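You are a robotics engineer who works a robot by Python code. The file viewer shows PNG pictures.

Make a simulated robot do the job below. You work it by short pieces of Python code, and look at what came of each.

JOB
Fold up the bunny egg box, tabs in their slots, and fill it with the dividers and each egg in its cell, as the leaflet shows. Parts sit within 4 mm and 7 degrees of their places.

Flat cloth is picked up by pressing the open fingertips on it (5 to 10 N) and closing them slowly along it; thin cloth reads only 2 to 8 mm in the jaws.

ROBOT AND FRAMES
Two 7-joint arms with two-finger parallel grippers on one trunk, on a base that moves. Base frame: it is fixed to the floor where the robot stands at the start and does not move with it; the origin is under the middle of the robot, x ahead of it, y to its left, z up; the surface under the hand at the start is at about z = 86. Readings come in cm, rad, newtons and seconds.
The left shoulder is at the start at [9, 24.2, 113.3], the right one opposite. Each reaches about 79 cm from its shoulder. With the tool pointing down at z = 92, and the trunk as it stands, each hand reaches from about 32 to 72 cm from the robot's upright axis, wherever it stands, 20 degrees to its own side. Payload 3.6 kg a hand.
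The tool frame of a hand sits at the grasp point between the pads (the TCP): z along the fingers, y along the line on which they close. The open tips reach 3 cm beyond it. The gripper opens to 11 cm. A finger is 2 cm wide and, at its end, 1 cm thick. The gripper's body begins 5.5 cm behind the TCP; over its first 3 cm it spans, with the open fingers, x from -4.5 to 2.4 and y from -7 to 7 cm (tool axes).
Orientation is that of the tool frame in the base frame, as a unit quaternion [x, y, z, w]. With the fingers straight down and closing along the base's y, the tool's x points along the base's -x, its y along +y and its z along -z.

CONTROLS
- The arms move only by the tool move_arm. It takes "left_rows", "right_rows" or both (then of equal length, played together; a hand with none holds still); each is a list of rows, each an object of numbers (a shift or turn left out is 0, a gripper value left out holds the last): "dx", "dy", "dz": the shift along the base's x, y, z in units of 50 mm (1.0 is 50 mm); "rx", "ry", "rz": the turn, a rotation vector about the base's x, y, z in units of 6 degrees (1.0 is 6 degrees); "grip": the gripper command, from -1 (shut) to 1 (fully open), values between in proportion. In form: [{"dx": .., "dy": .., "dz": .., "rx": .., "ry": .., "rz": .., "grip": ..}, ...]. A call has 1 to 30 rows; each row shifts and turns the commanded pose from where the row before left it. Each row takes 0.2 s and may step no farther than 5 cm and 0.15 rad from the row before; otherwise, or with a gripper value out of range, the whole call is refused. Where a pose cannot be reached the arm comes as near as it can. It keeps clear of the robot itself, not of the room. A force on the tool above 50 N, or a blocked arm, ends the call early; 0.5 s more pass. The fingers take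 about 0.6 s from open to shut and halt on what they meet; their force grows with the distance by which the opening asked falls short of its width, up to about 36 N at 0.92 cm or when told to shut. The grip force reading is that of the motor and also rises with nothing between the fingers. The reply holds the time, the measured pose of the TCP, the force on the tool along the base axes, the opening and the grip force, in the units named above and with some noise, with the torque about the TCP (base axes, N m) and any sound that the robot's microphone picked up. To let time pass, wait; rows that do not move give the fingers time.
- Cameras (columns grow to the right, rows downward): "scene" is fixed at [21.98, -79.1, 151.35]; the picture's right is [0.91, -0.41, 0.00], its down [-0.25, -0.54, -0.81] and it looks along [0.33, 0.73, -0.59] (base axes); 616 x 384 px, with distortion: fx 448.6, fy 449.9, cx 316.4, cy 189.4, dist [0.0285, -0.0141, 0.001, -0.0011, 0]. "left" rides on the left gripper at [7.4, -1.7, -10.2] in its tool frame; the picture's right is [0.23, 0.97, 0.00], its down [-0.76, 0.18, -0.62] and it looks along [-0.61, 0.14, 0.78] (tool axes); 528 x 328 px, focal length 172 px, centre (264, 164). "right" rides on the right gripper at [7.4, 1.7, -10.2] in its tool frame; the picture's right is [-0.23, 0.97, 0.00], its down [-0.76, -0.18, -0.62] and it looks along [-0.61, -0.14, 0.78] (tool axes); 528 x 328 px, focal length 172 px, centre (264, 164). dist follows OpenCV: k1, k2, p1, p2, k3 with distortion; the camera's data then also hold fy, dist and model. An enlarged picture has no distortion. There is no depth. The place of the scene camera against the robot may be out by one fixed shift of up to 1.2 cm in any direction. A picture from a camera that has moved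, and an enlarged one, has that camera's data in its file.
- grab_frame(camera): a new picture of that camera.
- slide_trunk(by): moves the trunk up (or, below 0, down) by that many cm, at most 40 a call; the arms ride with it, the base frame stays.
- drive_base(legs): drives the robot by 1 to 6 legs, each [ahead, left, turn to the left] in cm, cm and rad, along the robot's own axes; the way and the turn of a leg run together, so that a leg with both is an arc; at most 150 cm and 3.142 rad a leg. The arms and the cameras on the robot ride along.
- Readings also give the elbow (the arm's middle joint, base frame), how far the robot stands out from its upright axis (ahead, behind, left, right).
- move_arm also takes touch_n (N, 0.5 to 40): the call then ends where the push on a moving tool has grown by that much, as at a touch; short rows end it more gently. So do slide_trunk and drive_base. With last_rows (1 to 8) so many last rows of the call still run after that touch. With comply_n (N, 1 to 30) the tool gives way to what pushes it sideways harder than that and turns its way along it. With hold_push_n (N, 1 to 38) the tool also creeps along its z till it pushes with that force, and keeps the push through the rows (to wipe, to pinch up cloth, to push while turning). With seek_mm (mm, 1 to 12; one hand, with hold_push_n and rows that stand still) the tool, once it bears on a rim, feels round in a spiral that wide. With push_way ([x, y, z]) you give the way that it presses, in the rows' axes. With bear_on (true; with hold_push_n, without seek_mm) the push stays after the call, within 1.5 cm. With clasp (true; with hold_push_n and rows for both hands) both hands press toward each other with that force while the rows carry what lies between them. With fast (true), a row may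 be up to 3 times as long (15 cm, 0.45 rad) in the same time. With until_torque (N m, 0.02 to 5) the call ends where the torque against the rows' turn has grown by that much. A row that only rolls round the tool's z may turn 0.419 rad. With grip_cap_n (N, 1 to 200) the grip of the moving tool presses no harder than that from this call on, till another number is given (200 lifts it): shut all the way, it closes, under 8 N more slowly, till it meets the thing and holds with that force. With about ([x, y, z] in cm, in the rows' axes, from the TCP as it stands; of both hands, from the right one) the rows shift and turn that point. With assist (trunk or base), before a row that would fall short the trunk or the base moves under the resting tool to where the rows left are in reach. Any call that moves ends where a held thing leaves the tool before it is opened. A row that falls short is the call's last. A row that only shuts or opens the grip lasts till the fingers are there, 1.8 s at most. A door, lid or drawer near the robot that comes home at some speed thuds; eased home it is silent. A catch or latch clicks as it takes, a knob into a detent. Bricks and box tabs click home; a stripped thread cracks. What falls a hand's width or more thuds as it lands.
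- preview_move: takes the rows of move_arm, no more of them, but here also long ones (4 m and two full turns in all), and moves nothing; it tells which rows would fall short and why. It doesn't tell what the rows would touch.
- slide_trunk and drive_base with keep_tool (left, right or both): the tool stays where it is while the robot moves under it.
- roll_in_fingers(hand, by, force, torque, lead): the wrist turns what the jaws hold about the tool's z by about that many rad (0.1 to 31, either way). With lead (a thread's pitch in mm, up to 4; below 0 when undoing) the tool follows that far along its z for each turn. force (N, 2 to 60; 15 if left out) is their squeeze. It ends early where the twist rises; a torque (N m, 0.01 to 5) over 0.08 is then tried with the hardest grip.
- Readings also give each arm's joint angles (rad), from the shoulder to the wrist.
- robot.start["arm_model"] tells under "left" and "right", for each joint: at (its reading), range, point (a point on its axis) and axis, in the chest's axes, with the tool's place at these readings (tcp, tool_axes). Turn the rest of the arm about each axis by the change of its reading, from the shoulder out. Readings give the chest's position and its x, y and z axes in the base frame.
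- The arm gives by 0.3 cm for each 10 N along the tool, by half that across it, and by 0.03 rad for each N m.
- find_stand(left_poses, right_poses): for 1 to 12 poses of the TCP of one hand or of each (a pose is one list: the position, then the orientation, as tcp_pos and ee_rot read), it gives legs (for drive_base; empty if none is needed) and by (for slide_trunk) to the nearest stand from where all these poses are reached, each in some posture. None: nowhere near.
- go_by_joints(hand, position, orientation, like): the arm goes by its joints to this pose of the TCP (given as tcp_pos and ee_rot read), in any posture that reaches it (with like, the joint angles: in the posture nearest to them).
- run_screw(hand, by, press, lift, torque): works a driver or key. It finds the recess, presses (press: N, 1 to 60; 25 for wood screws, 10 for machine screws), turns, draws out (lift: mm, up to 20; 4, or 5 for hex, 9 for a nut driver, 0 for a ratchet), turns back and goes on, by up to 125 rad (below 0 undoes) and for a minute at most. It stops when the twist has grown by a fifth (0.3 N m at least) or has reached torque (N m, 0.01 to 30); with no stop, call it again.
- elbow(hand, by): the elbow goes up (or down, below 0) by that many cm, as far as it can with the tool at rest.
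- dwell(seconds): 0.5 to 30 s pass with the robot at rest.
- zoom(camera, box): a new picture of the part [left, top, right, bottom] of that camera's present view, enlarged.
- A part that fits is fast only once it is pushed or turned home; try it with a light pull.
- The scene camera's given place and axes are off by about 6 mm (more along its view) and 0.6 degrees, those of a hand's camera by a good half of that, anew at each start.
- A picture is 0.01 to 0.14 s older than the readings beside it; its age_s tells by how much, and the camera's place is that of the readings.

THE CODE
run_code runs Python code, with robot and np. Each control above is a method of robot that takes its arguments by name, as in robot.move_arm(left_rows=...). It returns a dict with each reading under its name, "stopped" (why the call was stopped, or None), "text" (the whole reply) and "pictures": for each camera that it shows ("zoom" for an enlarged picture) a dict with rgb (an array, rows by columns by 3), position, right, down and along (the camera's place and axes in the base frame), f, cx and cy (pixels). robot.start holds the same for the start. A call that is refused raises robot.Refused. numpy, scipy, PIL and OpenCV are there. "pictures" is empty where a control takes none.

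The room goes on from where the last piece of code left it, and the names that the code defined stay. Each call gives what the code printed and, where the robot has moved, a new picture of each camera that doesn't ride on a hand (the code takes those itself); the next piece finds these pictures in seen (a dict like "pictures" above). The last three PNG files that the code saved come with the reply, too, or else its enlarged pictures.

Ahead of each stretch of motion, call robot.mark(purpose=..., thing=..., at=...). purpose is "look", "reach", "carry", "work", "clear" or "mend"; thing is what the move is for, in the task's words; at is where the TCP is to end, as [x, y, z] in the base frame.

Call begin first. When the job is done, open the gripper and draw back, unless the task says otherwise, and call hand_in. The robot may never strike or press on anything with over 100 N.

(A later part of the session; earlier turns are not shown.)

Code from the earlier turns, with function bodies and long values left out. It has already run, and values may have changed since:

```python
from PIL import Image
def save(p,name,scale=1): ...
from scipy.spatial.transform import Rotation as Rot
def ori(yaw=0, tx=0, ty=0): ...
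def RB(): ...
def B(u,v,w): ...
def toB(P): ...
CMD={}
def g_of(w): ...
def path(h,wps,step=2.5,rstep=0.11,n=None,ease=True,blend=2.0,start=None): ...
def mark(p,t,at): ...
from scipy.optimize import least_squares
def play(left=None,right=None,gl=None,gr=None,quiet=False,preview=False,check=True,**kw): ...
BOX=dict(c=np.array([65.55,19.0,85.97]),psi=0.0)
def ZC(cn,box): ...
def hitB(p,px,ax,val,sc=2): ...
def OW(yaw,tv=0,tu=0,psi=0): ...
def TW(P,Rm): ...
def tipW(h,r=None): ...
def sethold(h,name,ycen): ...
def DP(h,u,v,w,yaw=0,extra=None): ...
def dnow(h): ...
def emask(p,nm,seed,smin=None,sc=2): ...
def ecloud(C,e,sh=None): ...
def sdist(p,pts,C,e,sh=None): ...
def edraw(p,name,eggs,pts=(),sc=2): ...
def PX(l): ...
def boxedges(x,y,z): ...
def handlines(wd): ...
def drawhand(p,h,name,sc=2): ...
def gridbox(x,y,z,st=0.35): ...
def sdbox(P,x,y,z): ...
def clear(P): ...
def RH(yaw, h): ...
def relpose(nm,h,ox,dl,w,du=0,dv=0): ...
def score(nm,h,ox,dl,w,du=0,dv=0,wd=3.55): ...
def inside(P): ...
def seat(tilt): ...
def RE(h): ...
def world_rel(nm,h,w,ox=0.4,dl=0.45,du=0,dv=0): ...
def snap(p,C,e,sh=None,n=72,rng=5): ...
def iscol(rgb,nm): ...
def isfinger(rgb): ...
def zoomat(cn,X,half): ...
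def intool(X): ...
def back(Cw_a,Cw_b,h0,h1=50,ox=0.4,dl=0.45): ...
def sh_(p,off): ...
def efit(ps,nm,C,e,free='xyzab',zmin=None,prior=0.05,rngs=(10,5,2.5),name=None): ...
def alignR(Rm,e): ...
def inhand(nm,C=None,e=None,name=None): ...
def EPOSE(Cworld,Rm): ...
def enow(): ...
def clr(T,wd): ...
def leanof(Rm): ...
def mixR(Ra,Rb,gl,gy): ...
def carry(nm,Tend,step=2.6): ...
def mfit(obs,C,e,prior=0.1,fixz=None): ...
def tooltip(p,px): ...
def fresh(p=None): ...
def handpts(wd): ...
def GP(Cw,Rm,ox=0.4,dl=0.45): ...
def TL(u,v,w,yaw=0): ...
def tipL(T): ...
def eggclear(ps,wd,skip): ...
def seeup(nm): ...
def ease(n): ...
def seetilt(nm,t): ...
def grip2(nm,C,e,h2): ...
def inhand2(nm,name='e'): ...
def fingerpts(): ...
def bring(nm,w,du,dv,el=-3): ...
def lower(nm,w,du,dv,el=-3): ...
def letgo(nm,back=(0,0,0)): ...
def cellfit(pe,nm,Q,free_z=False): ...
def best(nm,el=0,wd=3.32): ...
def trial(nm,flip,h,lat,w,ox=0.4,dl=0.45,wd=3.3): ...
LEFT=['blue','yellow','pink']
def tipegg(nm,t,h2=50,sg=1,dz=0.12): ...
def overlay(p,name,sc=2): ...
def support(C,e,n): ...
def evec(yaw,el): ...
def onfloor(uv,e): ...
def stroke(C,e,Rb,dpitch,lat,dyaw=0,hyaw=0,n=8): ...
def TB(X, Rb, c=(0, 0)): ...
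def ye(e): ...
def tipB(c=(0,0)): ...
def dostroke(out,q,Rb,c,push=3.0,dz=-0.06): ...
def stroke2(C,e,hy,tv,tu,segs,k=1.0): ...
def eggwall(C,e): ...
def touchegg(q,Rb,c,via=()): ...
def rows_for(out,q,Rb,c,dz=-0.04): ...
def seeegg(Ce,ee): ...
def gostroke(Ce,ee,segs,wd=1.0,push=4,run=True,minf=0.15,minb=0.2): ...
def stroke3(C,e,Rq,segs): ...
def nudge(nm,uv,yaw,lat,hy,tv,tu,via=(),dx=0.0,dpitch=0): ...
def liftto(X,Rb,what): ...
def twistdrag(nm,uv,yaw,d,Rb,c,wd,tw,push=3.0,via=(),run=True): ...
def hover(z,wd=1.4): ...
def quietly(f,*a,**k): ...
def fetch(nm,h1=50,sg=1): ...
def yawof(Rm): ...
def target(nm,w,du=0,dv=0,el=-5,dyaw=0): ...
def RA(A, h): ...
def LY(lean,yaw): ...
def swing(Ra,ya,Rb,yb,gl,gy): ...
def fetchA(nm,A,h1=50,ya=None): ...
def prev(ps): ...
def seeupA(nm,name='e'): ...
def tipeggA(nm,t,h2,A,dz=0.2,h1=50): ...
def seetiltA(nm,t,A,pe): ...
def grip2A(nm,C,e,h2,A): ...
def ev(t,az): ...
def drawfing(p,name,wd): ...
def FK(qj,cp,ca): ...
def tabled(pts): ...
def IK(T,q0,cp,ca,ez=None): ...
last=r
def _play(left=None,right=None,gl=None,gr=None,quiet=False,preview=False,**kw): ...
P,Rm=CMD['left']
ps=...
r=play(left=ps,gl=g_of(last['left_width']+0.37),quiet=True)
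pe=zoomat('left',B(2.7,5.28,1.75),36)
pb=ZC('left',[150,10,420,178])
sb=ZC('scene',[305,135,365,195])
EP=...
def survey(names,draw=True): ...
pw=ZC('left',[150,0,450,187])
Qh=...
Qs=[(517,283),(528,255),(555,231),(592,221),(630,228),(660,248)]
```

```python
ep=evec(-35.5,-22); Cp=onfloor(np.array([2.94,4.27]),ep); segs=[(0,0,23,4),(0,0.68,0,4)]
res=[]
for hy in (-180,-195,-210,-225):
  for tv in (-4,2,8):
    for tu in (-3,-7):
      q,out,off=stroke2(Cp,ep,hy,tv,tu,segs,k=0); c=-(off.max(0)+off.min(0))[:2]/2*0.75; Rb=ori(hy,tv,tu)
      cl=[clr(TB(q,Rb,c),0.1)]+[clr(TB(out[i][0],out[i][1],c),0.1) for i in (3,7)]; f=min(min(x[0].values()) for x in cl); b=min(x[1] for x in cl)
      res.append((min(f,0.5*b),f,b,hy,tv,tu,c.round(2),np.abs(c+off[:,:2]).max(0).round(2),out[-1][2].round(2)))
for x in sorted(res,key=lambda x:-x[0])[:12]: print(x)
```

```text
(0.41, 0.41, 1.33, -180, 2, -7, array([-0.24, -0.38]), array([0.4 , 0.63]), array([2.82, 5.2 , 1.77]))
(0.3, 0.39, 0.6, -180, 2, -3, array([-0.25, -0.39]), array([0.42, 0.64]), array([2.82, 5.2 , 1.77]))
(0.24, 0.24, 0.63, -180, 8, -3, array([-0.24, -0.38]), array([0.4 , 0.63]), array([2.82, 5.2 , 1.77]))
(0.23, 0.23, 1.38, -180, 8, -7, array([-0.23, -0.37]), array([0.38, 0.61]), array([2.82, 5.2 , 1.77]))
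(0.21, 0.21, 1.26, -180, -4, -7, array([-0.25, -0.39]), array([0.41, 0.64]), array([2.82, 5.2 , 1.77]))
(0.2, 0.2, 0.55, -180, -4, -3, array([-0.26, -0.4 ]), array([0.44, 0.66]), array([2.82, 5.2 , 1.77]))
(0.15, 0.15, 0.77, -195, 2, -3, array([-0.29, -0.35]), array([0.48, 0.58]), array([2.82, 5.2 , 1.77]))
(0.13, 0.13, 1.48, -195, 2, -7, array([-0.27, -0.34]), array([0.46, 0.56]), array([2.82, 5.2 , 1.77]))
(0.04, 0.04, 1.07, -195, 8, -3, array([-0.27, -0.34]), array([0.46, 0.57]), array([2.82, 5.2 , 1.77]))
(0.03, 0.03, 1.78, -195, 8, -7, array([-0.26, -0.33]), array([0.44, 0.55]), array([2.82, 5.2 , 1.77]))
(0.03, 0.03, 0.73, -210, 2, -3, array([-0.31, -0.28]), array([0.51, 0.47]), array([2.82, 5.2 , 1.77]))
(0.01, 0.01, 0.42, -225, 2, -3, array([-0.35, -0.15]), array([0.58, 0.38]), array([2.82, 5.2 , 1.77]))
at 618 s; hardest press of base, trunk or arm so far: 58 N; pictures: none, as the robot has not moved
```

```python
hy,tv,tu=-181,2,-7; Rb=ori(hy,tv,tu); q,out,off=stroke2(Cp,ep,hy,tv,tu,segs,k=0); c=np.array([-0.24,-0.36])
via=[TB((1.6,5.0,6.8),ori(-190,2,-7)),TB(q+[0,0.1,2.0],Rb,c)]
ps=path('left',via+[TB(q+[0,0,0.9],Rb,c)],step=1.5,rstep=0.12,blend=1.0)
cl=[(min(clr(p,3.3 if i<4 else 0.1)[0].values()),clr(p,0.1)[1]) for i,p in enumerate(ps)]; print(cl); assert min(min(x) for x in cl)>0.35
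mark('mend','pink egg (rolled off its place on landing)',TB(out[-1][0],Rb,c)[0])
touchegg(q,Rb,c,via); print(last['left_width'],last['left_elbow'])
PS=rows_for(out,q,Rb,c,dz=-0.04)
r=play(left=PS+PS[-1:],hold_push_n=3,quiet=True); print(r['stopped'],r['left_contact_force']); fresh(); print((CMD['left'][0]-PS[-1][0]).round(2))
sb=ZC('scene',[305,135,365,195]); edraw(sb,'sb0.png',[(B(*out[-1][2]),RB().apply(out[-1][3]))])
P0,R0=CMD['left']; ps=[(P0+[0,0,z],R0) for z in (0.1,0.35,1.0)]+path('left',[TB((2.0,5.7,5.6),ori(-186,2,-7)),TB((-0.3,6.3,7.6),ori(-215,3,-5))],step=1.7,rstep=0.12,start=(P0+[0,0,1.0],R0),blend=1.2)
cl=[(min(clr(p,0.1)[0].values()),clr(p,0.1)[1]) for p in ps]; print(cl); assert min(min(x) for x in cl)>0.15
mark('clear','pink egg',ps[-1][0]); r=play(left=ps,quiet=True)
pe=zoomat('left',B(2.7,5.28,1.75),36); fresh(pe); edraw(pe,'e0.png',[(B(2.7,5.28,1.76),RB().apply(evec(-45,-2)))])
pb=ZC('left',[150,0,430,175]); overlay(pb,'pb.png'); sb=ZC('scene',[305,135,365,195]); edraw(sb,'sb.png',[(B(2.7,5.28,1.76),RB().apply(evec(-45,-2)))])
```

```text
[(3.38, 5.2), (3.19, 4.99), (2.95, 4.71), (2.7, 4.35), (2.65, 3.92), (2.5, 3.45), (2.4, 2.97), (2.28, 2.3), (1.92, 1.62), (1.2, 1.36), (0.62, 1.36)]
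way 0.62 1.36
stopped in row 5 (left hand): the force on the tool changed by as much as was asked; the commanded pose now lies on the row's line, as far along as the tool got [-0.1, -0.4, -0.6] [ 0.02 -0.04  0.05]
0.0 [49.31, 35.9, 118.34]
None [0.6, 0.2, 3.9]
[-0.06 -0.12  0.17]
[(0.73, 1.75), (0.73, 1.75), (0.76, 1.75), (0.88, 2.0), (1.11, 2.41), (1.26, 2.95), (1.51, 3.53), (1.81, 4.07), (2.12, 4.54), (2.4, 4.9), (2.61, 5.15)]
at 627 s; hardest press of base, trunk or arm so far: 58 N; pictures: scene, e0.png, pb.png, sb.png
```

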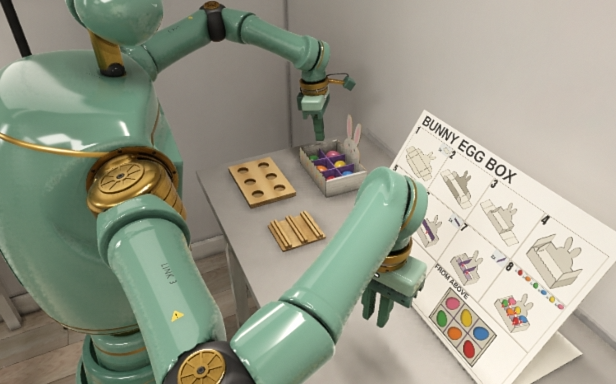

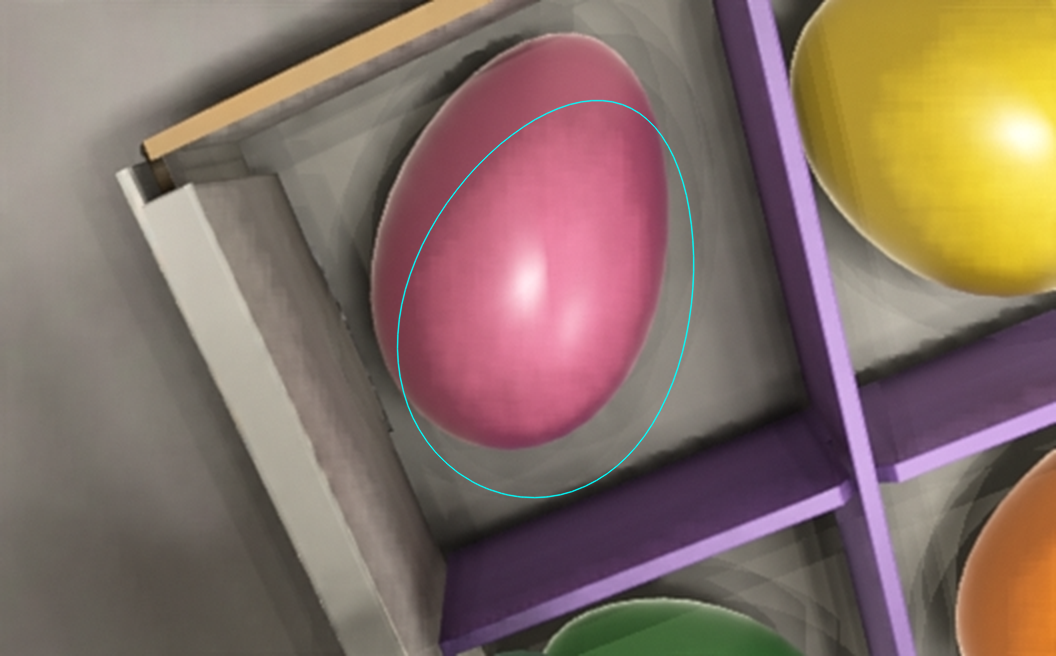

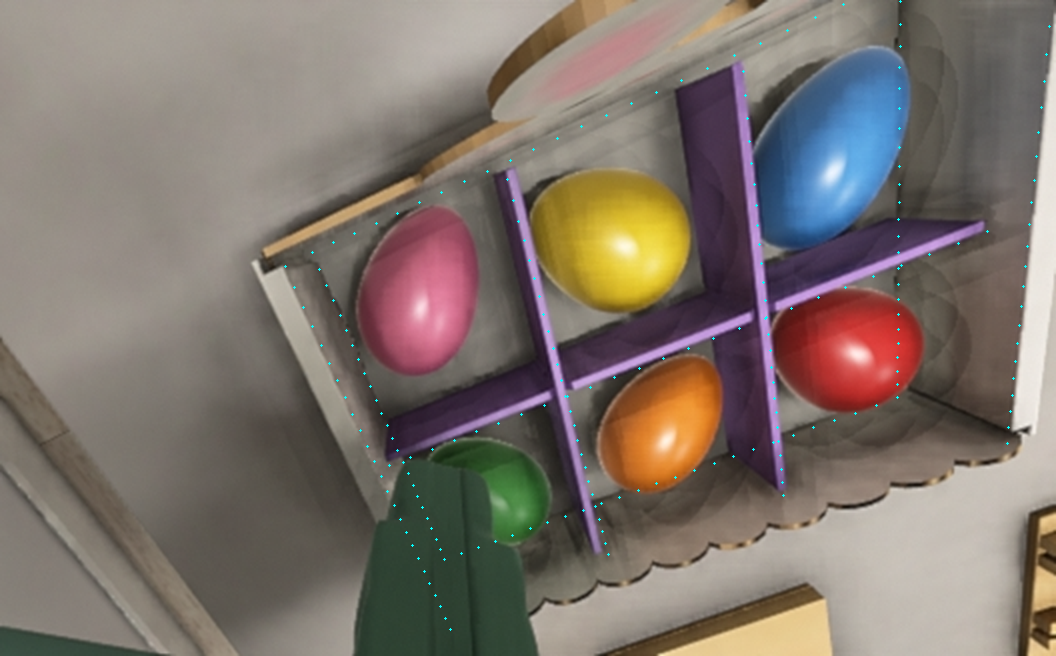

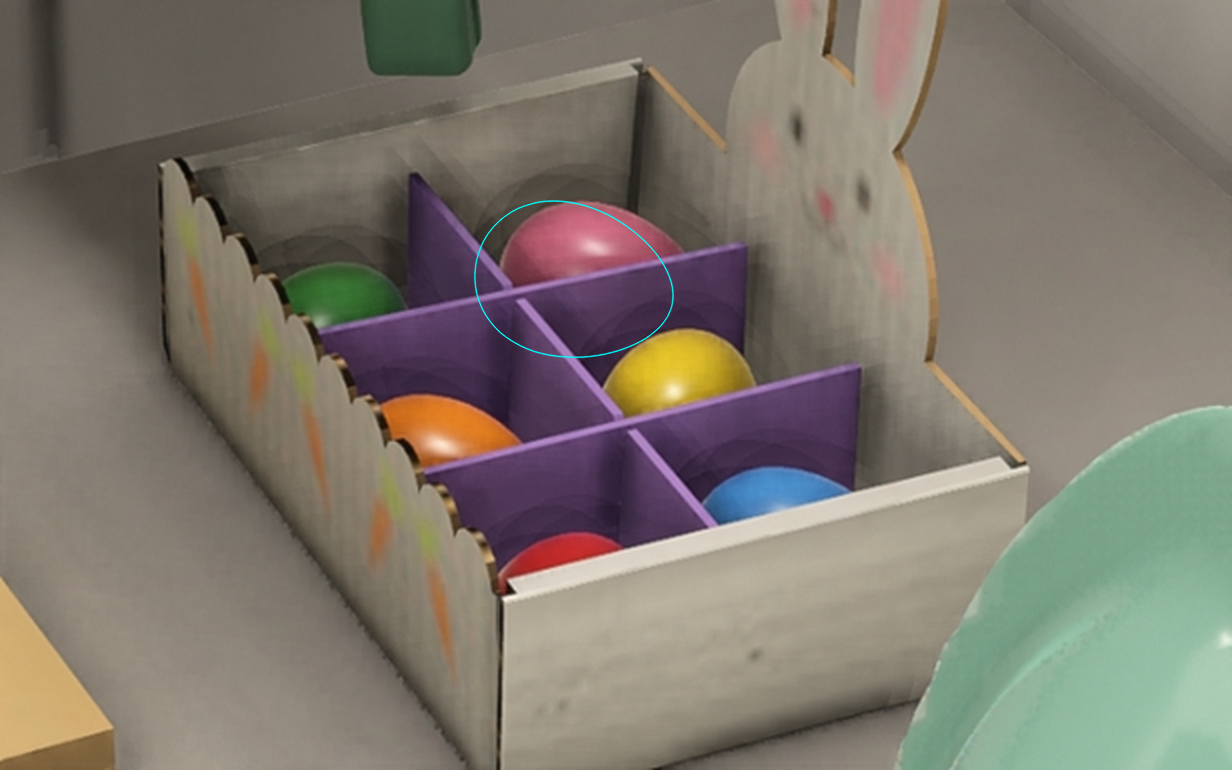

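```python
Qh=[(570,33),(620,58),(655,120),(668,205),(655,300),(618,380),(570,428),(512,449),(450,435),(398,385),(372,300),(385,205),(430,122),(500,57)]
Qs=[(501,268),(512,236),(545,209),(580,202),(620,208),(655,226),(682,250)]
for obs,fz in (([(pe,Qh)],None),([(pe,Qh)],87.72)):
  for el0 in (-2,-23):
    C2,e2,err=mfit(obs,B(3.2,5.3,1.76),RB().apply(evec(-38,el0)),0.01,fixz=fz); print(len(obs),fz,toB(C2).round(2),ye(RB().inv().apply(e2)),err)
for el0 in (-2,-23):
    s=least_squares(lambda x:sdist(pe,PX(Qh),B(x[0],x[1],1.75),RB().apply(evec(x[2],el0))),[3.2,5.3,-38]); print(el0,s.x.round(2),np.abs(s.fun).max().round(3),'scene',sdist(sb,PX(Qs),B(s.x[0],s.x[1],1.75),RB().apply(evec(s.x[2],el0))).round(2))
EP['pink']=(3.25,5.3,-37)
S=survey(['pink','yellow','blue','orange','red'])
for nm_,px,w_ in (('corner back L',(308,252),0.16),('corner front R',(910,391),0.16),('long L end',(388,459),3.77),('long R end',(984,226),3.77),('L short back',(512,170),3.77),('L short front',(597,552),3.77),('R short front',(781,490),3.77),('R short back',(738,65),3.77),('top back L',(283,268),4.76),('top front R',(1014,428),4.76)): print(nm_,hitB(pb,px,2,w_).round(2))
```

```text
1 None [3.35 5.35 1.75] (np.float64(-43.2), np.float64(1.1)) 0.04
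1 None [3.35 5.35 1.73] (np.float64(-43.4), np.float64(-1.3)) 0.037
1 87.72 [3.35 5.35 1.75] (np.float64(-43.4), np.float64(-1.2)) 0.039
1 87.72 [3.35 5.35 1.75] (np.float64(-43.4), np.float64(-1.2)) 0.039
-2 [  3.35   5.35 -43.45] 0.04 scene [ 0.01 -0.06 -0.16 -0.19 -0.15 -0.12 -0.08]
-23 [  3.39   5.32 -44.33] 0.087 scene [ 0.11 -0.04 -0.25 -0.33 -0.23 -0.09  0.05]
pink [3.36 5.35 1.76] (np.float64(-41.8), np.float64(-2.0)) [90]
yellow [2.73 0.31 1.76] (np.float64(49.3), np.float64(-2.0)) [90]
blue [ 2.59 -5.18  1.76] (np.float64(-44.8), np.float64(-2.0)) [86]
orange [-2.65 -0.14  1.76] (np.float64(-47.9), np.float64(-2.0)) [90]
red [-2.41 -5.37  1.76] (np.float64(49.6), np.float64(-2.0)) [90]
corner back L [5.35 7.97 0.16]
corner front R [-5.24 -8.25  0.16]
long L end [0.06 7.66 3.77]
long R end [ 0.03 -7.61  3.77]
L short back [5.13 2.44 3.77]
L short front [-4.99  2.91  3.77]
R short front [-5.03 -2.55  3.77]
R short back [ 5.13 -2.52  3.77]
top back L [5.29 7.92 4.76]
top front R [-4.94 -8.    4.76]
at 627 s; hardest press of base, trunk or arm so far: 58 N; pictures: s_orange0.png, s_red0.png, survey.png
```

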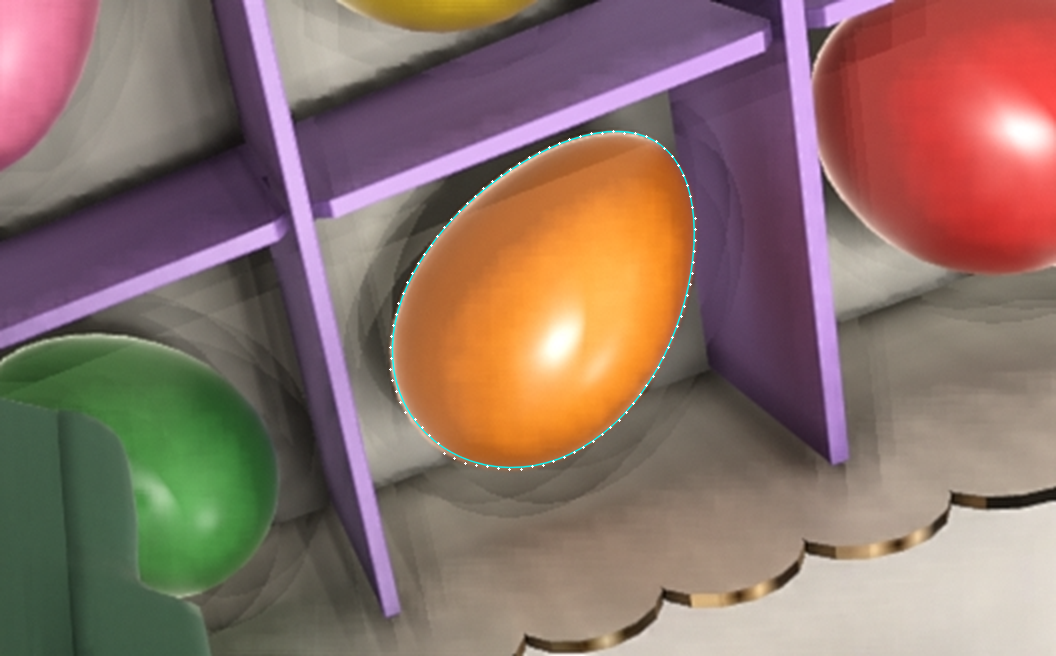

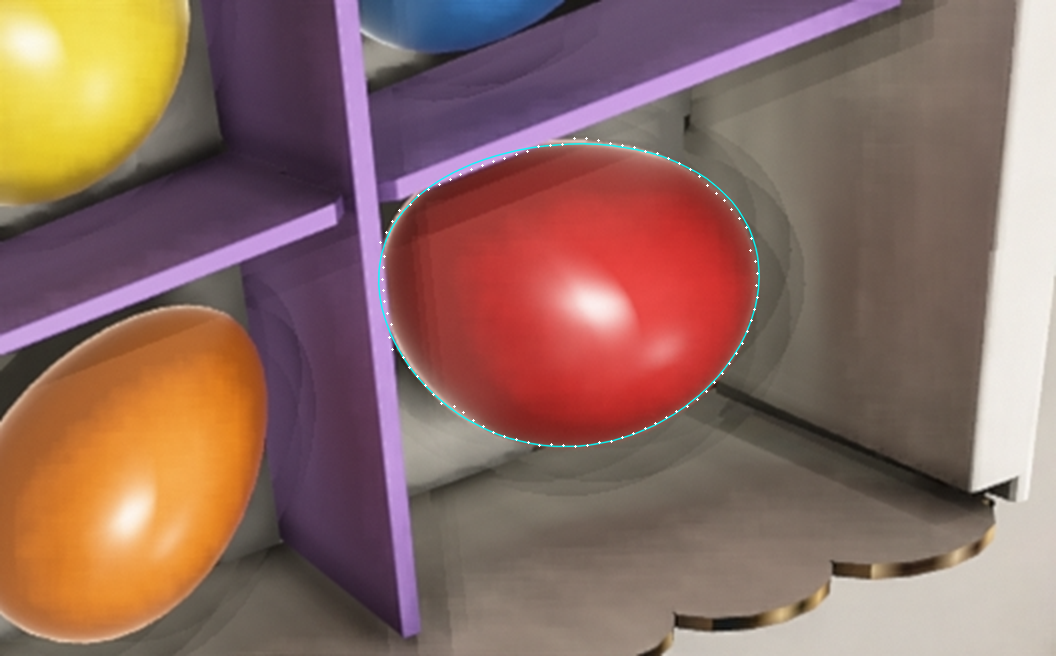

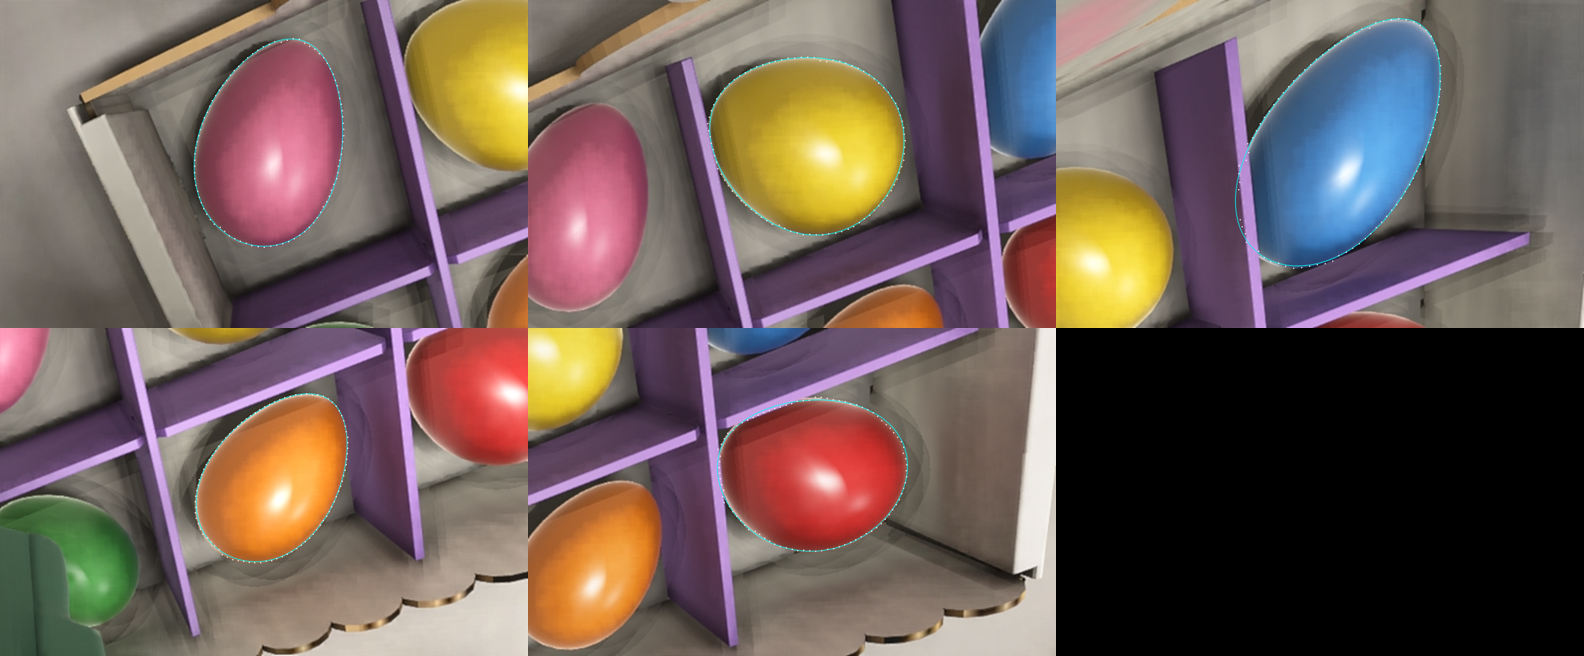

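```python
BOX['c']=B(0.1,-0.02,0)
res=[]
for hy in (-225,-235,-245,-255):
 for tv in (0,4):
  for tu in (0,-4,-8):
   for wd in (1.2,1.5):
    for cx in (-0.3,0,0.3):
        tw=[(17,0.35,1),(-17,0.8,2),(0,1,1)]
        f,b=quietly(twistdrag,'pink',(3.24,5.38),-42.5,(-0.72,-0.12),ori(hy,tv,tu),np.array([cx,0]),wd,tw,run=False); res.append((min(f,0.5*b),f,b,hy,tv,tu,wd,cx))
res.sort(key=lambda x:-x[0])
for x in res[:8]+[x for x in res if x[6]==1.5][:8]: print(x)
x=np.array(last['left_joint angles']); print(x)
for hy in (-225,-240,-255,-270):
    x,err,pts=IK(TB((3,5.6,3.3),ori(hy,2,-4)),x,last['chest position'],last['chest axes']); print(hy,x.round(2),round(err,2),pts[3].round(0))
```

```text
(0.34, 0.34, 0.75, -225, 0, -4, 1.2, -0.3)
(0.32, 0.32, 1.28, -225, 4, -4, 1.2, -0.3)
(0.3, 0.3, 0.93, -235, 4, -4, 1.2, -0.3)
(0.255, 0.36, 0.51, -225, 0, 0, 1.2, 0)
(0.24, 0.24, 0.75, -225, 0, -4, 1.5, -0.3)
(0.24, 0.24, 0.75, -225, 4, 0, 1.2, -0.3)
(0.24, 0.27, 0.48, -245, 4, -4, 1.2, -0.3)
(0.23, 0.23, 0.51, -225, 0, 0, 1.5, 0)
(0.24, 0.24, 0.75, -225, 0, -4, 1.5, -0.3)
(0.23, 0.23, 0.51, -225, 0, 0, 1.5, 0)
(0.2, 0.2, 1.28, -225, 4, -4, 1.5, -0.3)
(0.18, 0.18, 0.93, -235, 4, -4, 1.5, -0.3)
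(0.16, 0.21, 0.32, -235, 0, -4, 1.5, -0.3)
(0.13, 0.13, 1.28, -225, 0, -8, 1.5, -0.3)
(0.13, 0.13, 0.75, -225, 4, 0, 1.5, -0.3)
(0.13, 0.13, 0.48, -245, 4, -4, 1.5, -0.3)
[ 1.979  0.599 -1.803  1.698  2.166 -1.607 -2.215]
-225 [ 1.86  0.5  -1.79  1.5   2.1  -1.6  -2.48] 0.0 [ 49.  37. 116.]
-240 [ 1.83  0.5  -1.74  1.5   2.09 -1.63 -2.72] 0.0 [ 49.  37. 115.]
-255 [ 1.81  0.51 -1.71  1.5   2.08 -1.67 -2.97] 0.0 [ 49.  37. 114.]
-270 [ 1.34  0.4  -0.98  1.49  1.95 -2.34 -2.98] 0.0 [ 48.  34. 103.]
at 627 s; hardest press of base, trunk or arm so far: 58 N; pictures: none, as the robot has not moved
```

```python
Rb=ori(-228,2,-4); c=np.array([-0.3,0])
Ce,ee=twistdrag('pink',(3.24,5.38),-42.5,(-0.72,-0.1),Rb,c,1.35,[(17,0.4,3),(-17,0.85,6),(0,1,3)],push=3.2,via=[TB((2.2,5.6,6.4),ori(-225,2,-4))])
P0,R0=CMD['left']; ps=[(P0+[0,0,z],R0) for z in (0.1,0.35,1.0)]+path('left',[TB((1.9,5.5,5.6),ori(-226,2,-4)),TB((-0.8,7.0,8.6),ori(-218,3,-4))],step=1.7,rstep=0.12,start=(P0+[0,0,1.0],R0),blend=1.2)
cl=[(min(clr(p,1.35)[0].values()),clr(p,1.35)[1]) for p in ps]; print(cl); assert min(min(x) for x in cl)>0.05
mark('clear','pink egg',ps[-1][0]); r=play(left=ps,quiet=True); print(r['left_elbow'])
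pb=ZC('left',[150,0,430,175]); fresh(pb); EP['pink']=(2.8,5.3,-44); S=survey(list(EP)); overlay(pb,'pb.png'); sb=ZC('scene',[305,135,365,195]); save(sb,'sb.png',2)
```

```text
pink clear [0.29, 0.39, 0.38, 0.38, 0.4, 0.43, 0.48, 0.5, 0.42, 0.37, 0.33, 0.32, 0.32] 0.93
way 0.29 1.0
stopped in row 6 (left hand): the force on the tool changed by as much as was asked; the commanded pose now lies on the row's line, as far along as the tool got [0.6, -0.3, 1.6] [0.17 0.06 0.  ]
None [0.2, -0.2, 3.7] [ 0.06 -0.09 -0.14]
[(0.55, 1.28), (0.57, 1.28), (0.61, 1.29), (0.54, 1.57), (0.87, 2.16), (1.62, 3.26), (2.41, 4.42), (3.11, 5.43), (3.61, 6.14)]
[47.04, 40.14, 118.43]
pink [3.17 5.14 1.76] (np.float64(-48.3), np.float64(-2.0)) [90]
yellow [2.63 0.25 1.76] (np.float64(48.6), np.float64(-2.0)) [90]
blue [ 2.49 -5.25  1.76] (np.float64(-44.6), np.float64(-2.0)) [77]
orange [-2.76 -0.17  1.76] (np.float64(-48.2), np.float64(-2.0)) [90]
green [-2.75  5.47  1.76] (np.float64(39.0), np.float64(-2.0)) [80]
red [-2.52 -5.4   1.76] (np.float64(48.3), np.float64(-2.0)) [90]
at 635 s; hardest press of base, trunk or arm so far: 58 N; pictures: scene, survey.png, pb.png, sb.png
```

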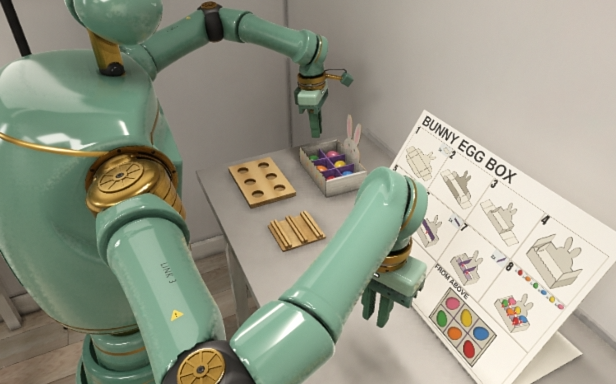

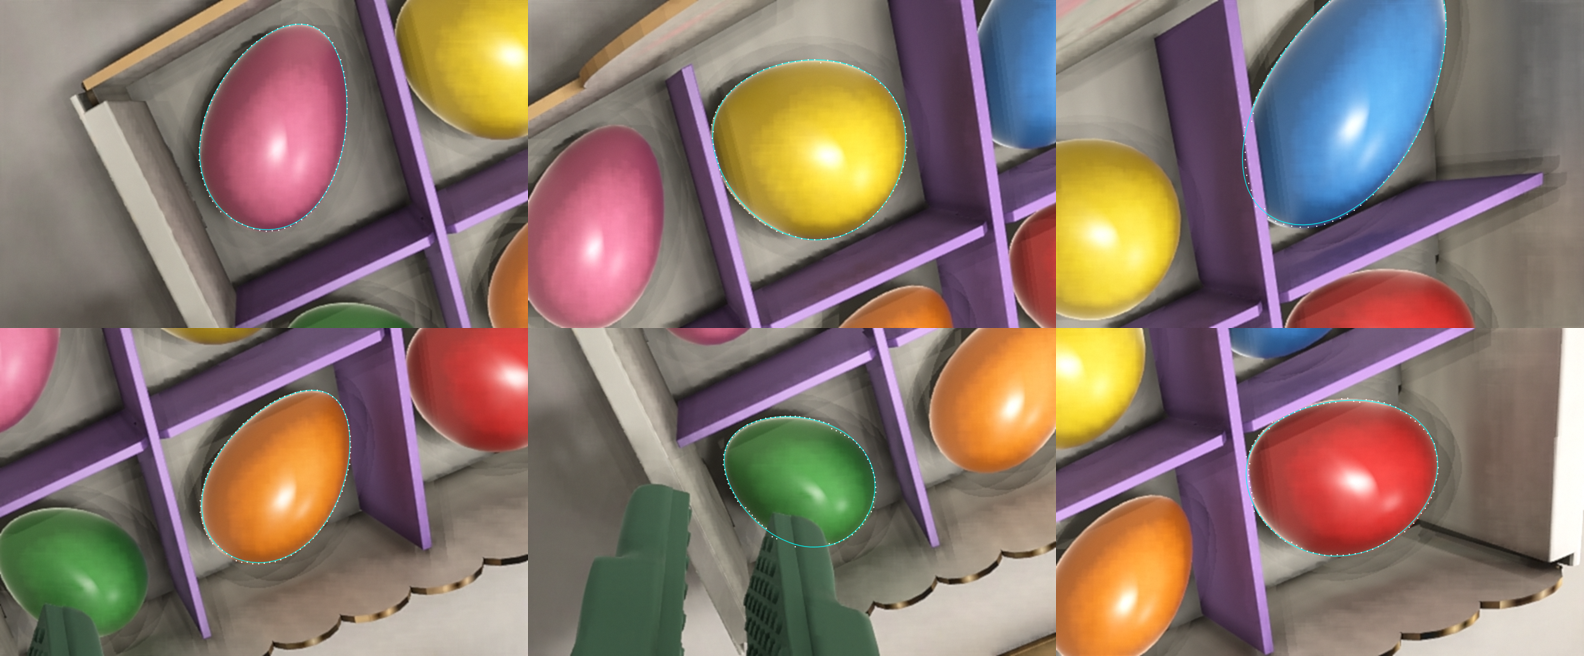

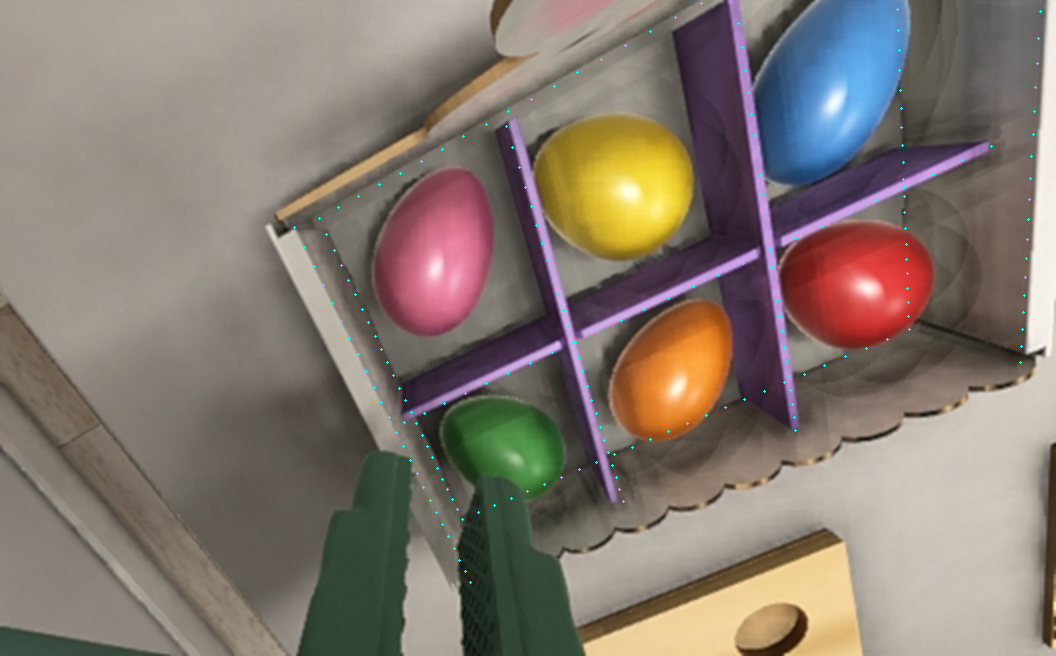

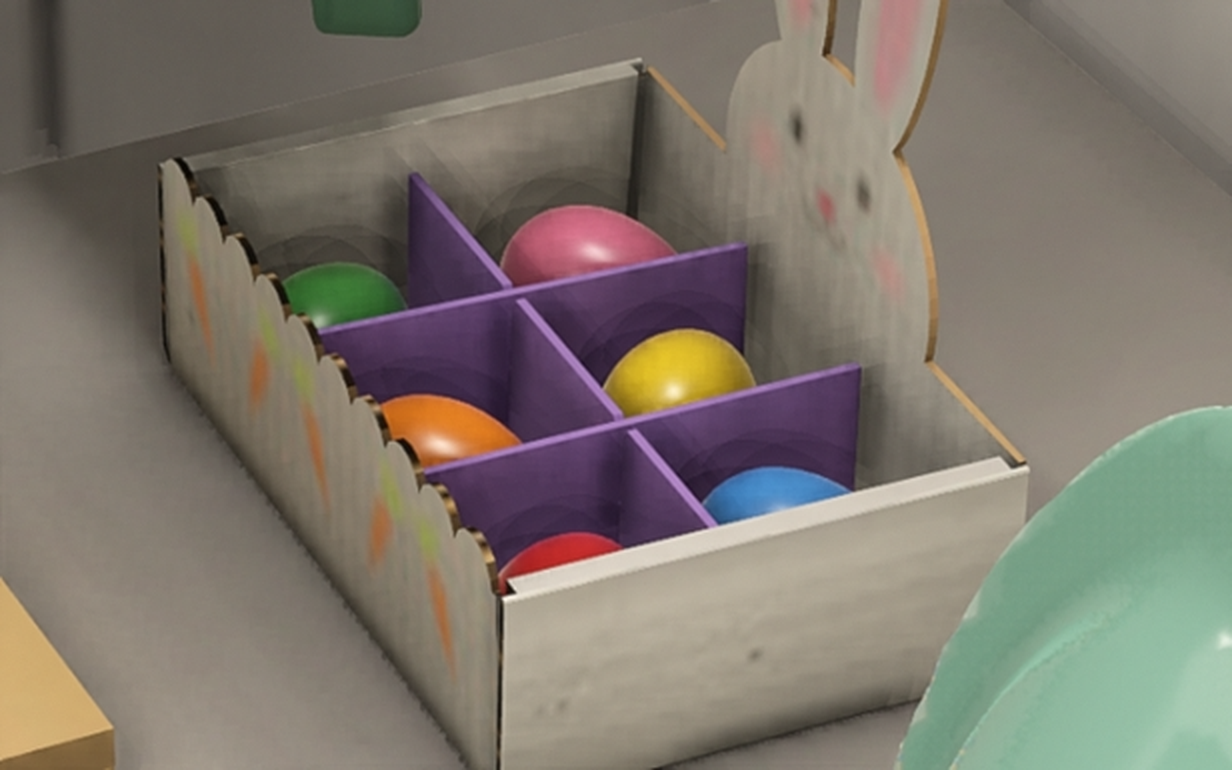

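```python
res=[]
for hy in (-248,-254):
 for tv in (3,6,9):
  for tu in (0,-3):
   for wd in (1.4,1.7):
    for cx in (-0.3,0,0.3):
        tw=[(-15,0.45,1),(15,0.75,2),(-15,1,1),(8,1,1)]
        f,b=quietly(twistdrag,'pink',(3.14,5.17),-48,(-0.72,0.05),ori(hy,tv,tu),np.array([cx,0]),wd,tw,run=False); res.append((min(f,0.5*b),f,b,hy,tv,tu,wd,cx))
res.sort(key=lambda x:-x[0])
for x in res[:6]+[x for x in res if x[6]==1.7][:6]: print(x)
x=np.array(last['left_joint angles']); print(x)
for hy in (-235,-250,-260,-266,-275,-280):
    x,err,pts=IK(TB((2.7,5.4,3.3),ori(hy,6,-2)),x,last['chest position'],last['chest axes']); print(hy,x.round(2),round(err,2),pts[3].round(0),tabled(pts).round(0))
```

```text
(0.2, 0.2, 0.88, -248, 9, 0, 1.4, -0.3)
(0.18, 0.18, 0.66, -254, 9, 0, 1.4, -0.3)
(0.175, 0.24, 0.35, -248, 6, 0, 1.4, -0.3)
(0.11, 0.11, 0.35, -248, 6, 0, 1.7, -0.3)
(0.11, 0.11, 0.59, -248, 6, -3, 1.4, -0.3)
(0.09, 0.09, 0.65, -248, 6, 0, 1.4, 0)
(0.11, 0.11, 0.35, -248, 6, 0, 1.7, -0.3)
(0.07, 0.07, 0.88, -248, 9, 0, 1.7, -0.3)
(0.06, 0.08, 0.12, -254, 6, 0, 1.7, -0.3)
(0.04, 0.04, 0.66, -254, 9, 0, 1.7, -0.3)
(0.01, 0.01, 0.06, -248, 3, -3, 1.7, -0.3)
(-0.01, -0.01, 0.16, -248, 3, 0, 1.7, 0)
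[ 1.963  0.627 -1.751  1.707  2.203 -1.682 -2.248]
-235 [ 1.79  0.53 -1.68  1.48  2.12 -1.63 -2.69] 0.0 [ 49.  37. 114.] 25.0
-250 [ 1.76  0.53 -1.64  1.47  2.11 -1.67 -2.94] 0.0 [ 49.  37. 113.] 25.0
-260 [ 1.52  0.5  -1.27  1.47  2.02 -1.98 -2.98] 0.0 [ 48.  37. 107.] 23.0
-266 [ 1.34  0.43 -0.99  1.47  1.98 -2.25 -2.98] 0.0 [ 48.  35. 103.] 19.0
-275 [ 1.18  0.29 -0.69  1.47  1.99 -2.62 -2.98] 0.0 [47. 31. 99.] 14.0
-280 [ 1.14  0.24 -0.6   1.47  2.03 -2.79 -2.98] 0.0 [47. 30. 98.] 12.0
at 635 s; hardest press of base, trunk or arm so far: 58 N; pictures: none, as the robot has not moved
```

```python
Rb=ori(-246,8,0); c=np.array([-0.3,0]); wd=1.4; d=np.array([-0.72,0.12,0]); tw=[(-15,0.55,3),(17,0.85,5),(-15,1,5),(8,1,4)]
f,b=twistdrag('pink',(3.14,5.17),-48,d[:2],Rb,c,wd,tw,run=False); assert f>0.12 and b>0.4
e=evec(-48,-1); C=onfloor(np.array([3.14,5.17]),e); q=support(C,e,-Rb.apply([0,0,1])); pf=support(C,e,np.array([0,0,-1.])); out=[]; a0=s0=0
for a1,s1,n in tw:
    for x in np.linspace(0,1,n+1)[1:]:
        Rz=Rot.from_euler('z',a0+(a1-a0)*x,degrees=True); out.append((pf+Rz.apply(q-pf)+d*(s0+(s1-s0)*x),Rz*Rb))
    a0,s0=a1,s1
ps=path('left',[TB((2.2,5.7,6.4),ori(-242,7,0)),TB(q+[-0.1,0,0.7],Rb,c)],step=1.4,rstep=0.12,blend=1.0); cl=[(min(clr(p,wd)[0].values()),clr(p,wd)[1]) for p in ps]; print(cl); assert min(min(x) for x in cl)>0.15
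mark('mend','pink egg (ease it to its place)',TB(*out[-1],c)[0])
r=play(left=ps,quiet=True); fresh(); print(r['left_elbow'],r['left_joint angles'],(tipB(c)-q).round(2)); assert r['left_elbow'][2]>105
r=play(left=[TB(q+[-0.06,0,z],Rb,c) for z in (0.3,0.1,-0.03,-0.14,-0.25,-0.36,-0.47,-0.58)],touch_n=2.0,quiet=True); fresh()
print(r['stopped'],r['left_contact_force'],(tipB(c)-q).round(2)); assert r['stopped'] and abs(tipB(c)[2]-q[2]+0.12)<0.3
PS=rows_for(out,q,Rb,c,dz=-0.05)
r=play(left=PS[:3],hold_push_n=3.2,quiet=True); print(r['stopped'],r['left_contact_force'],r['left_elbow'],r['left_joint angles']); assert r['left_elbow'][2]>100
fresh(); dz=CMD['left'][0][2]-PS[2][0][2]; print((CMD['left'][0]-PS[2][0]).round(2),clr(CMD['left'],wd))
PS2=[(p[0]+[0,0,dz],p[1]) for p in PS[3:]]
r=play(left=PS2+PS2[-1:],hold_push_n=3.2,quiet=True); fresh(); print(r['stopped'],r['left_contact_force'],r['left_elbow'],(CMD['left'][0]-PS2[-1][0]).round(2))
P0,R0=CMD['left']; ps=[(P0+[0,0,z],R0) for z in (0.1,0.35,1.0)]+path('left',[TB((1.9,5.5,5.6),ori(-234,6,-1)),TB((-0.8,7.0,8.6),ori(-218,3,-4))],step=1.7,rstep=0.12,start=(P0+[0,0,1.0],R0),blend=1.2)
cl=[(min(clr(p,1.4)[0].values()),clr(p,1.4)[1]) for p in ps]; print(cl); assert min(min(x) for x in cl)>0.0
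mark('clear','pink egg',ps[-1][0]); r=play(left=ps,quiet=True); print(r['left_elbow'])
pb=ZC('left',[150,0,430,175]); fresh(pb); EP['pink']=(2.8,5.2,-45); S=survey(list(EP)); overlay(pb,'pb.png'); sb=ZC('scene',[305,135,365,195]); save(sb,'sb.png',2)
```

```text
pink clear [0.29, 0.42, 0.57, 0.69, 0.58, 0.5, 0.39, 0.28, 0.18, 0.26, 0.3, 0.3, 0.32, 0.37, 0.31, 0.27, 0.24, 0.23] 0.83
[(3.31, 5.67), (2.89, 4.91), (2.4, 4.03), (1.87, 3.11), (1.37, 2.22), (0.74, 1.61), (0.57, 1.37), (0.39, 1.2)]
[49.06, 37.53, 113.02] [1.765, 0.524, -1.628, 1.436, 2.183, -1.691, -2.887] [-0.16 -0.15  0.68]
stopped in row 5 (left hand): the force on the tool changed by as much as was asked; the commanded pose now lies on the row's line, as far along as the tool got [-0.3, 0.2, -0.2] [-0.06  0.15 -0.07]
None [2.1, -0.8, 4.7] [48.85, 36.57, 107.44] [1.52, 0.494, -1.262, 1.412, 2.107, -2.002, -3.032]
[ 0.08 -0.22  0.19] ({'div': 0.73, 'front': 5.7, 'end': 1.02, 'bunny': 0.72}, 0.78)
None [2.0, -0.4, 3.6] [48.02, 37.77, 108.1] [-0.1   0.21 -0.1 ]
[(-0.03, 1.27), (0.01, 1.52), (0.09, 2.16), (0.37, 2.02), (0.85, 2.25), (1.59, 3.31), (2.4, 4.45), (3.11, 5.44), (3.61, 6.14)]
Traceback (most recent call last):
  File "code270", line 19, in <module>
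    cl=[(min(clr(p,1.4)[0].values()),clr(p,1.4)[1]) for p in ps]; print(cl); assert min(min(x) for x in cl)>0.0
                                                                                    ^^^^^^^^^^^^^^^^^^^^^^^^^^^
AssertionError
at 643 s; hardest press of base, trunk or arm so far: 58 N; pictures: scene
```

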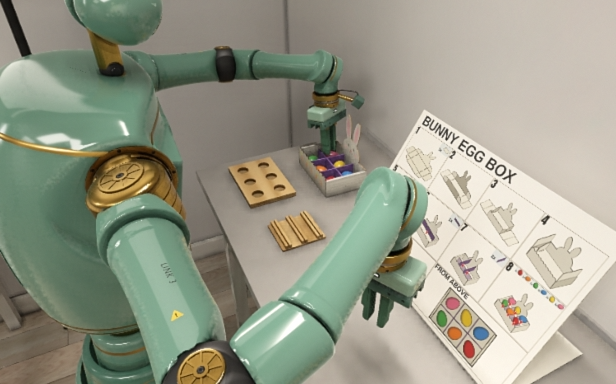

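```python
print(clr(CMD['left'],1.4),tipB().round(2))
pc=ZC('left',[170,50,370,175]); drawfing(pc,'pc.png',1.4); sb=ZC('scene',[305,135,365,195]); drawfing(sb,'sb.png',1.4)
```

```text
({'div': 0.06, 'front': 4.96, 'end': -0.03, 'bunny': 1.18}, 1.17) [2.09 5.92 3.35]
at 643 s; hardest press of base, trunk or arm so far: 58 N; pictures: pc.png, sb.png
```

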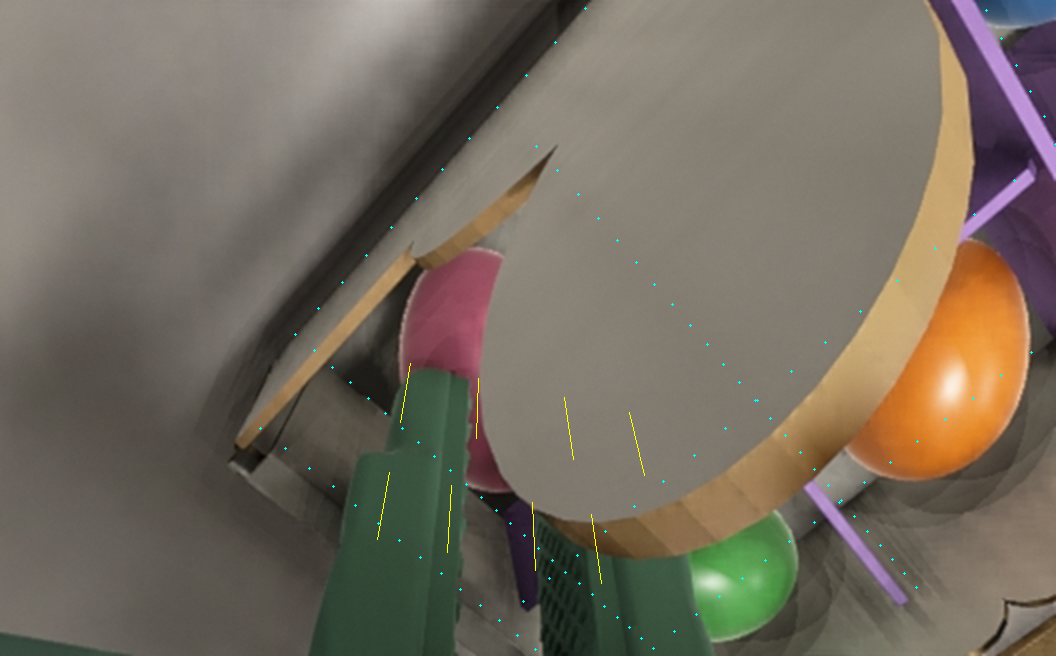

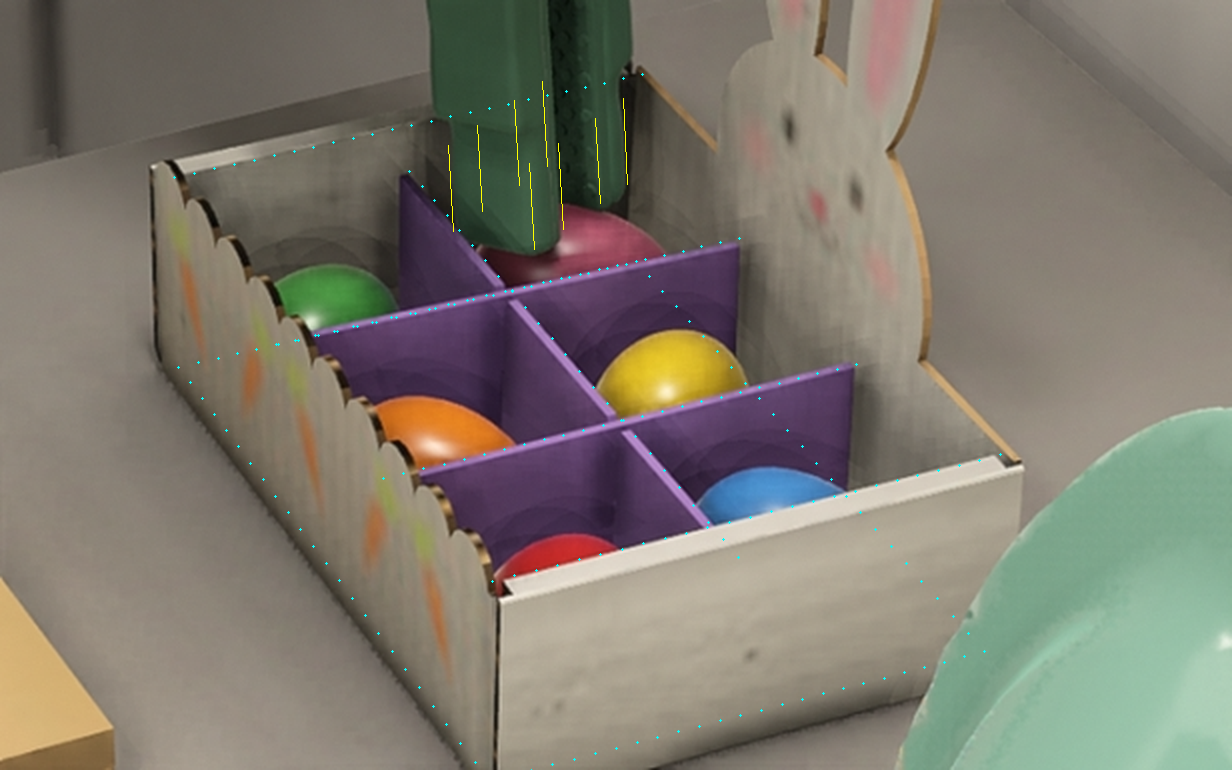

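```python
BOX['c']=B(-0.14,0,0)
P0,R0=CMD['left']; ps=[(P0+RB().apply(x),R0) for x in ((0.07,-0.12,0.08),(0.16,-0.27,0.35),(0.22,-0.38,1.0))]
ps+=path('left',[TB((2.0,5.4,5.6),ori(-234,6,-1)),TB((-0.8,7.0,8.6),ori(-218,3,-4))],step=1.7,rstep=0.12,start=ps[-1],blend=1.2)
cl=[(min(clr(p,1.4)[0].values()),clr(p,1.4)[1]) for p in ps]; print(cl); assert min(min(x) for x in cl)>0.0
mark('clear','pink egg',ps[-1][0]); r=play(left=ps,quiet=True); print(r['left_elbow'])
pb=ZC('left',[150,0,430,175]); fresh(pb); EP['pink']=(2.9,5.2,-45); S=survey(list(EP)); overlay(pb,'pb.png'); sb=ZC('scene',[305,135,365,195]); save(sb,'sb.png',2)
```

```text
[(0.09, 1.31), (0.28, 1.62), (0.47, 1.68), (0.6, 1.7), (0.91, 2.15), (1.6, 3.24), (2.41, 4.41), (3.11, 5.43), (3.61, 6.14)]
[47.76, 39.99, 112.55]
pink [2.97 5.68 1.76] (np.float64(-28.3), np.float64(-1.9)) [90]
yellow [2.62 0.46 1.76] (np.float64(50.2), np.float64(-2.0)) [90]
blue [ 2.53 -5.04  1.76] (np.float64(-44.3), np.float64(-2.0)) [79]
orange [-2.74 -0.03  1.76] (np.float64(-47.7), np.float64(-2.0)) [90]
green [-2.8   5.59  1.76] (np.float64(39.3), np.float64(-2.0)) [80]
red [-2.46 -5.24  1.76] (np.float64(49.6), np.float64(-2.0)) [90]
at 646 s; hardest press of base, trunk or arm so far: 58 N; pictures: scene, survey.png, pb.png, sb.png
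```

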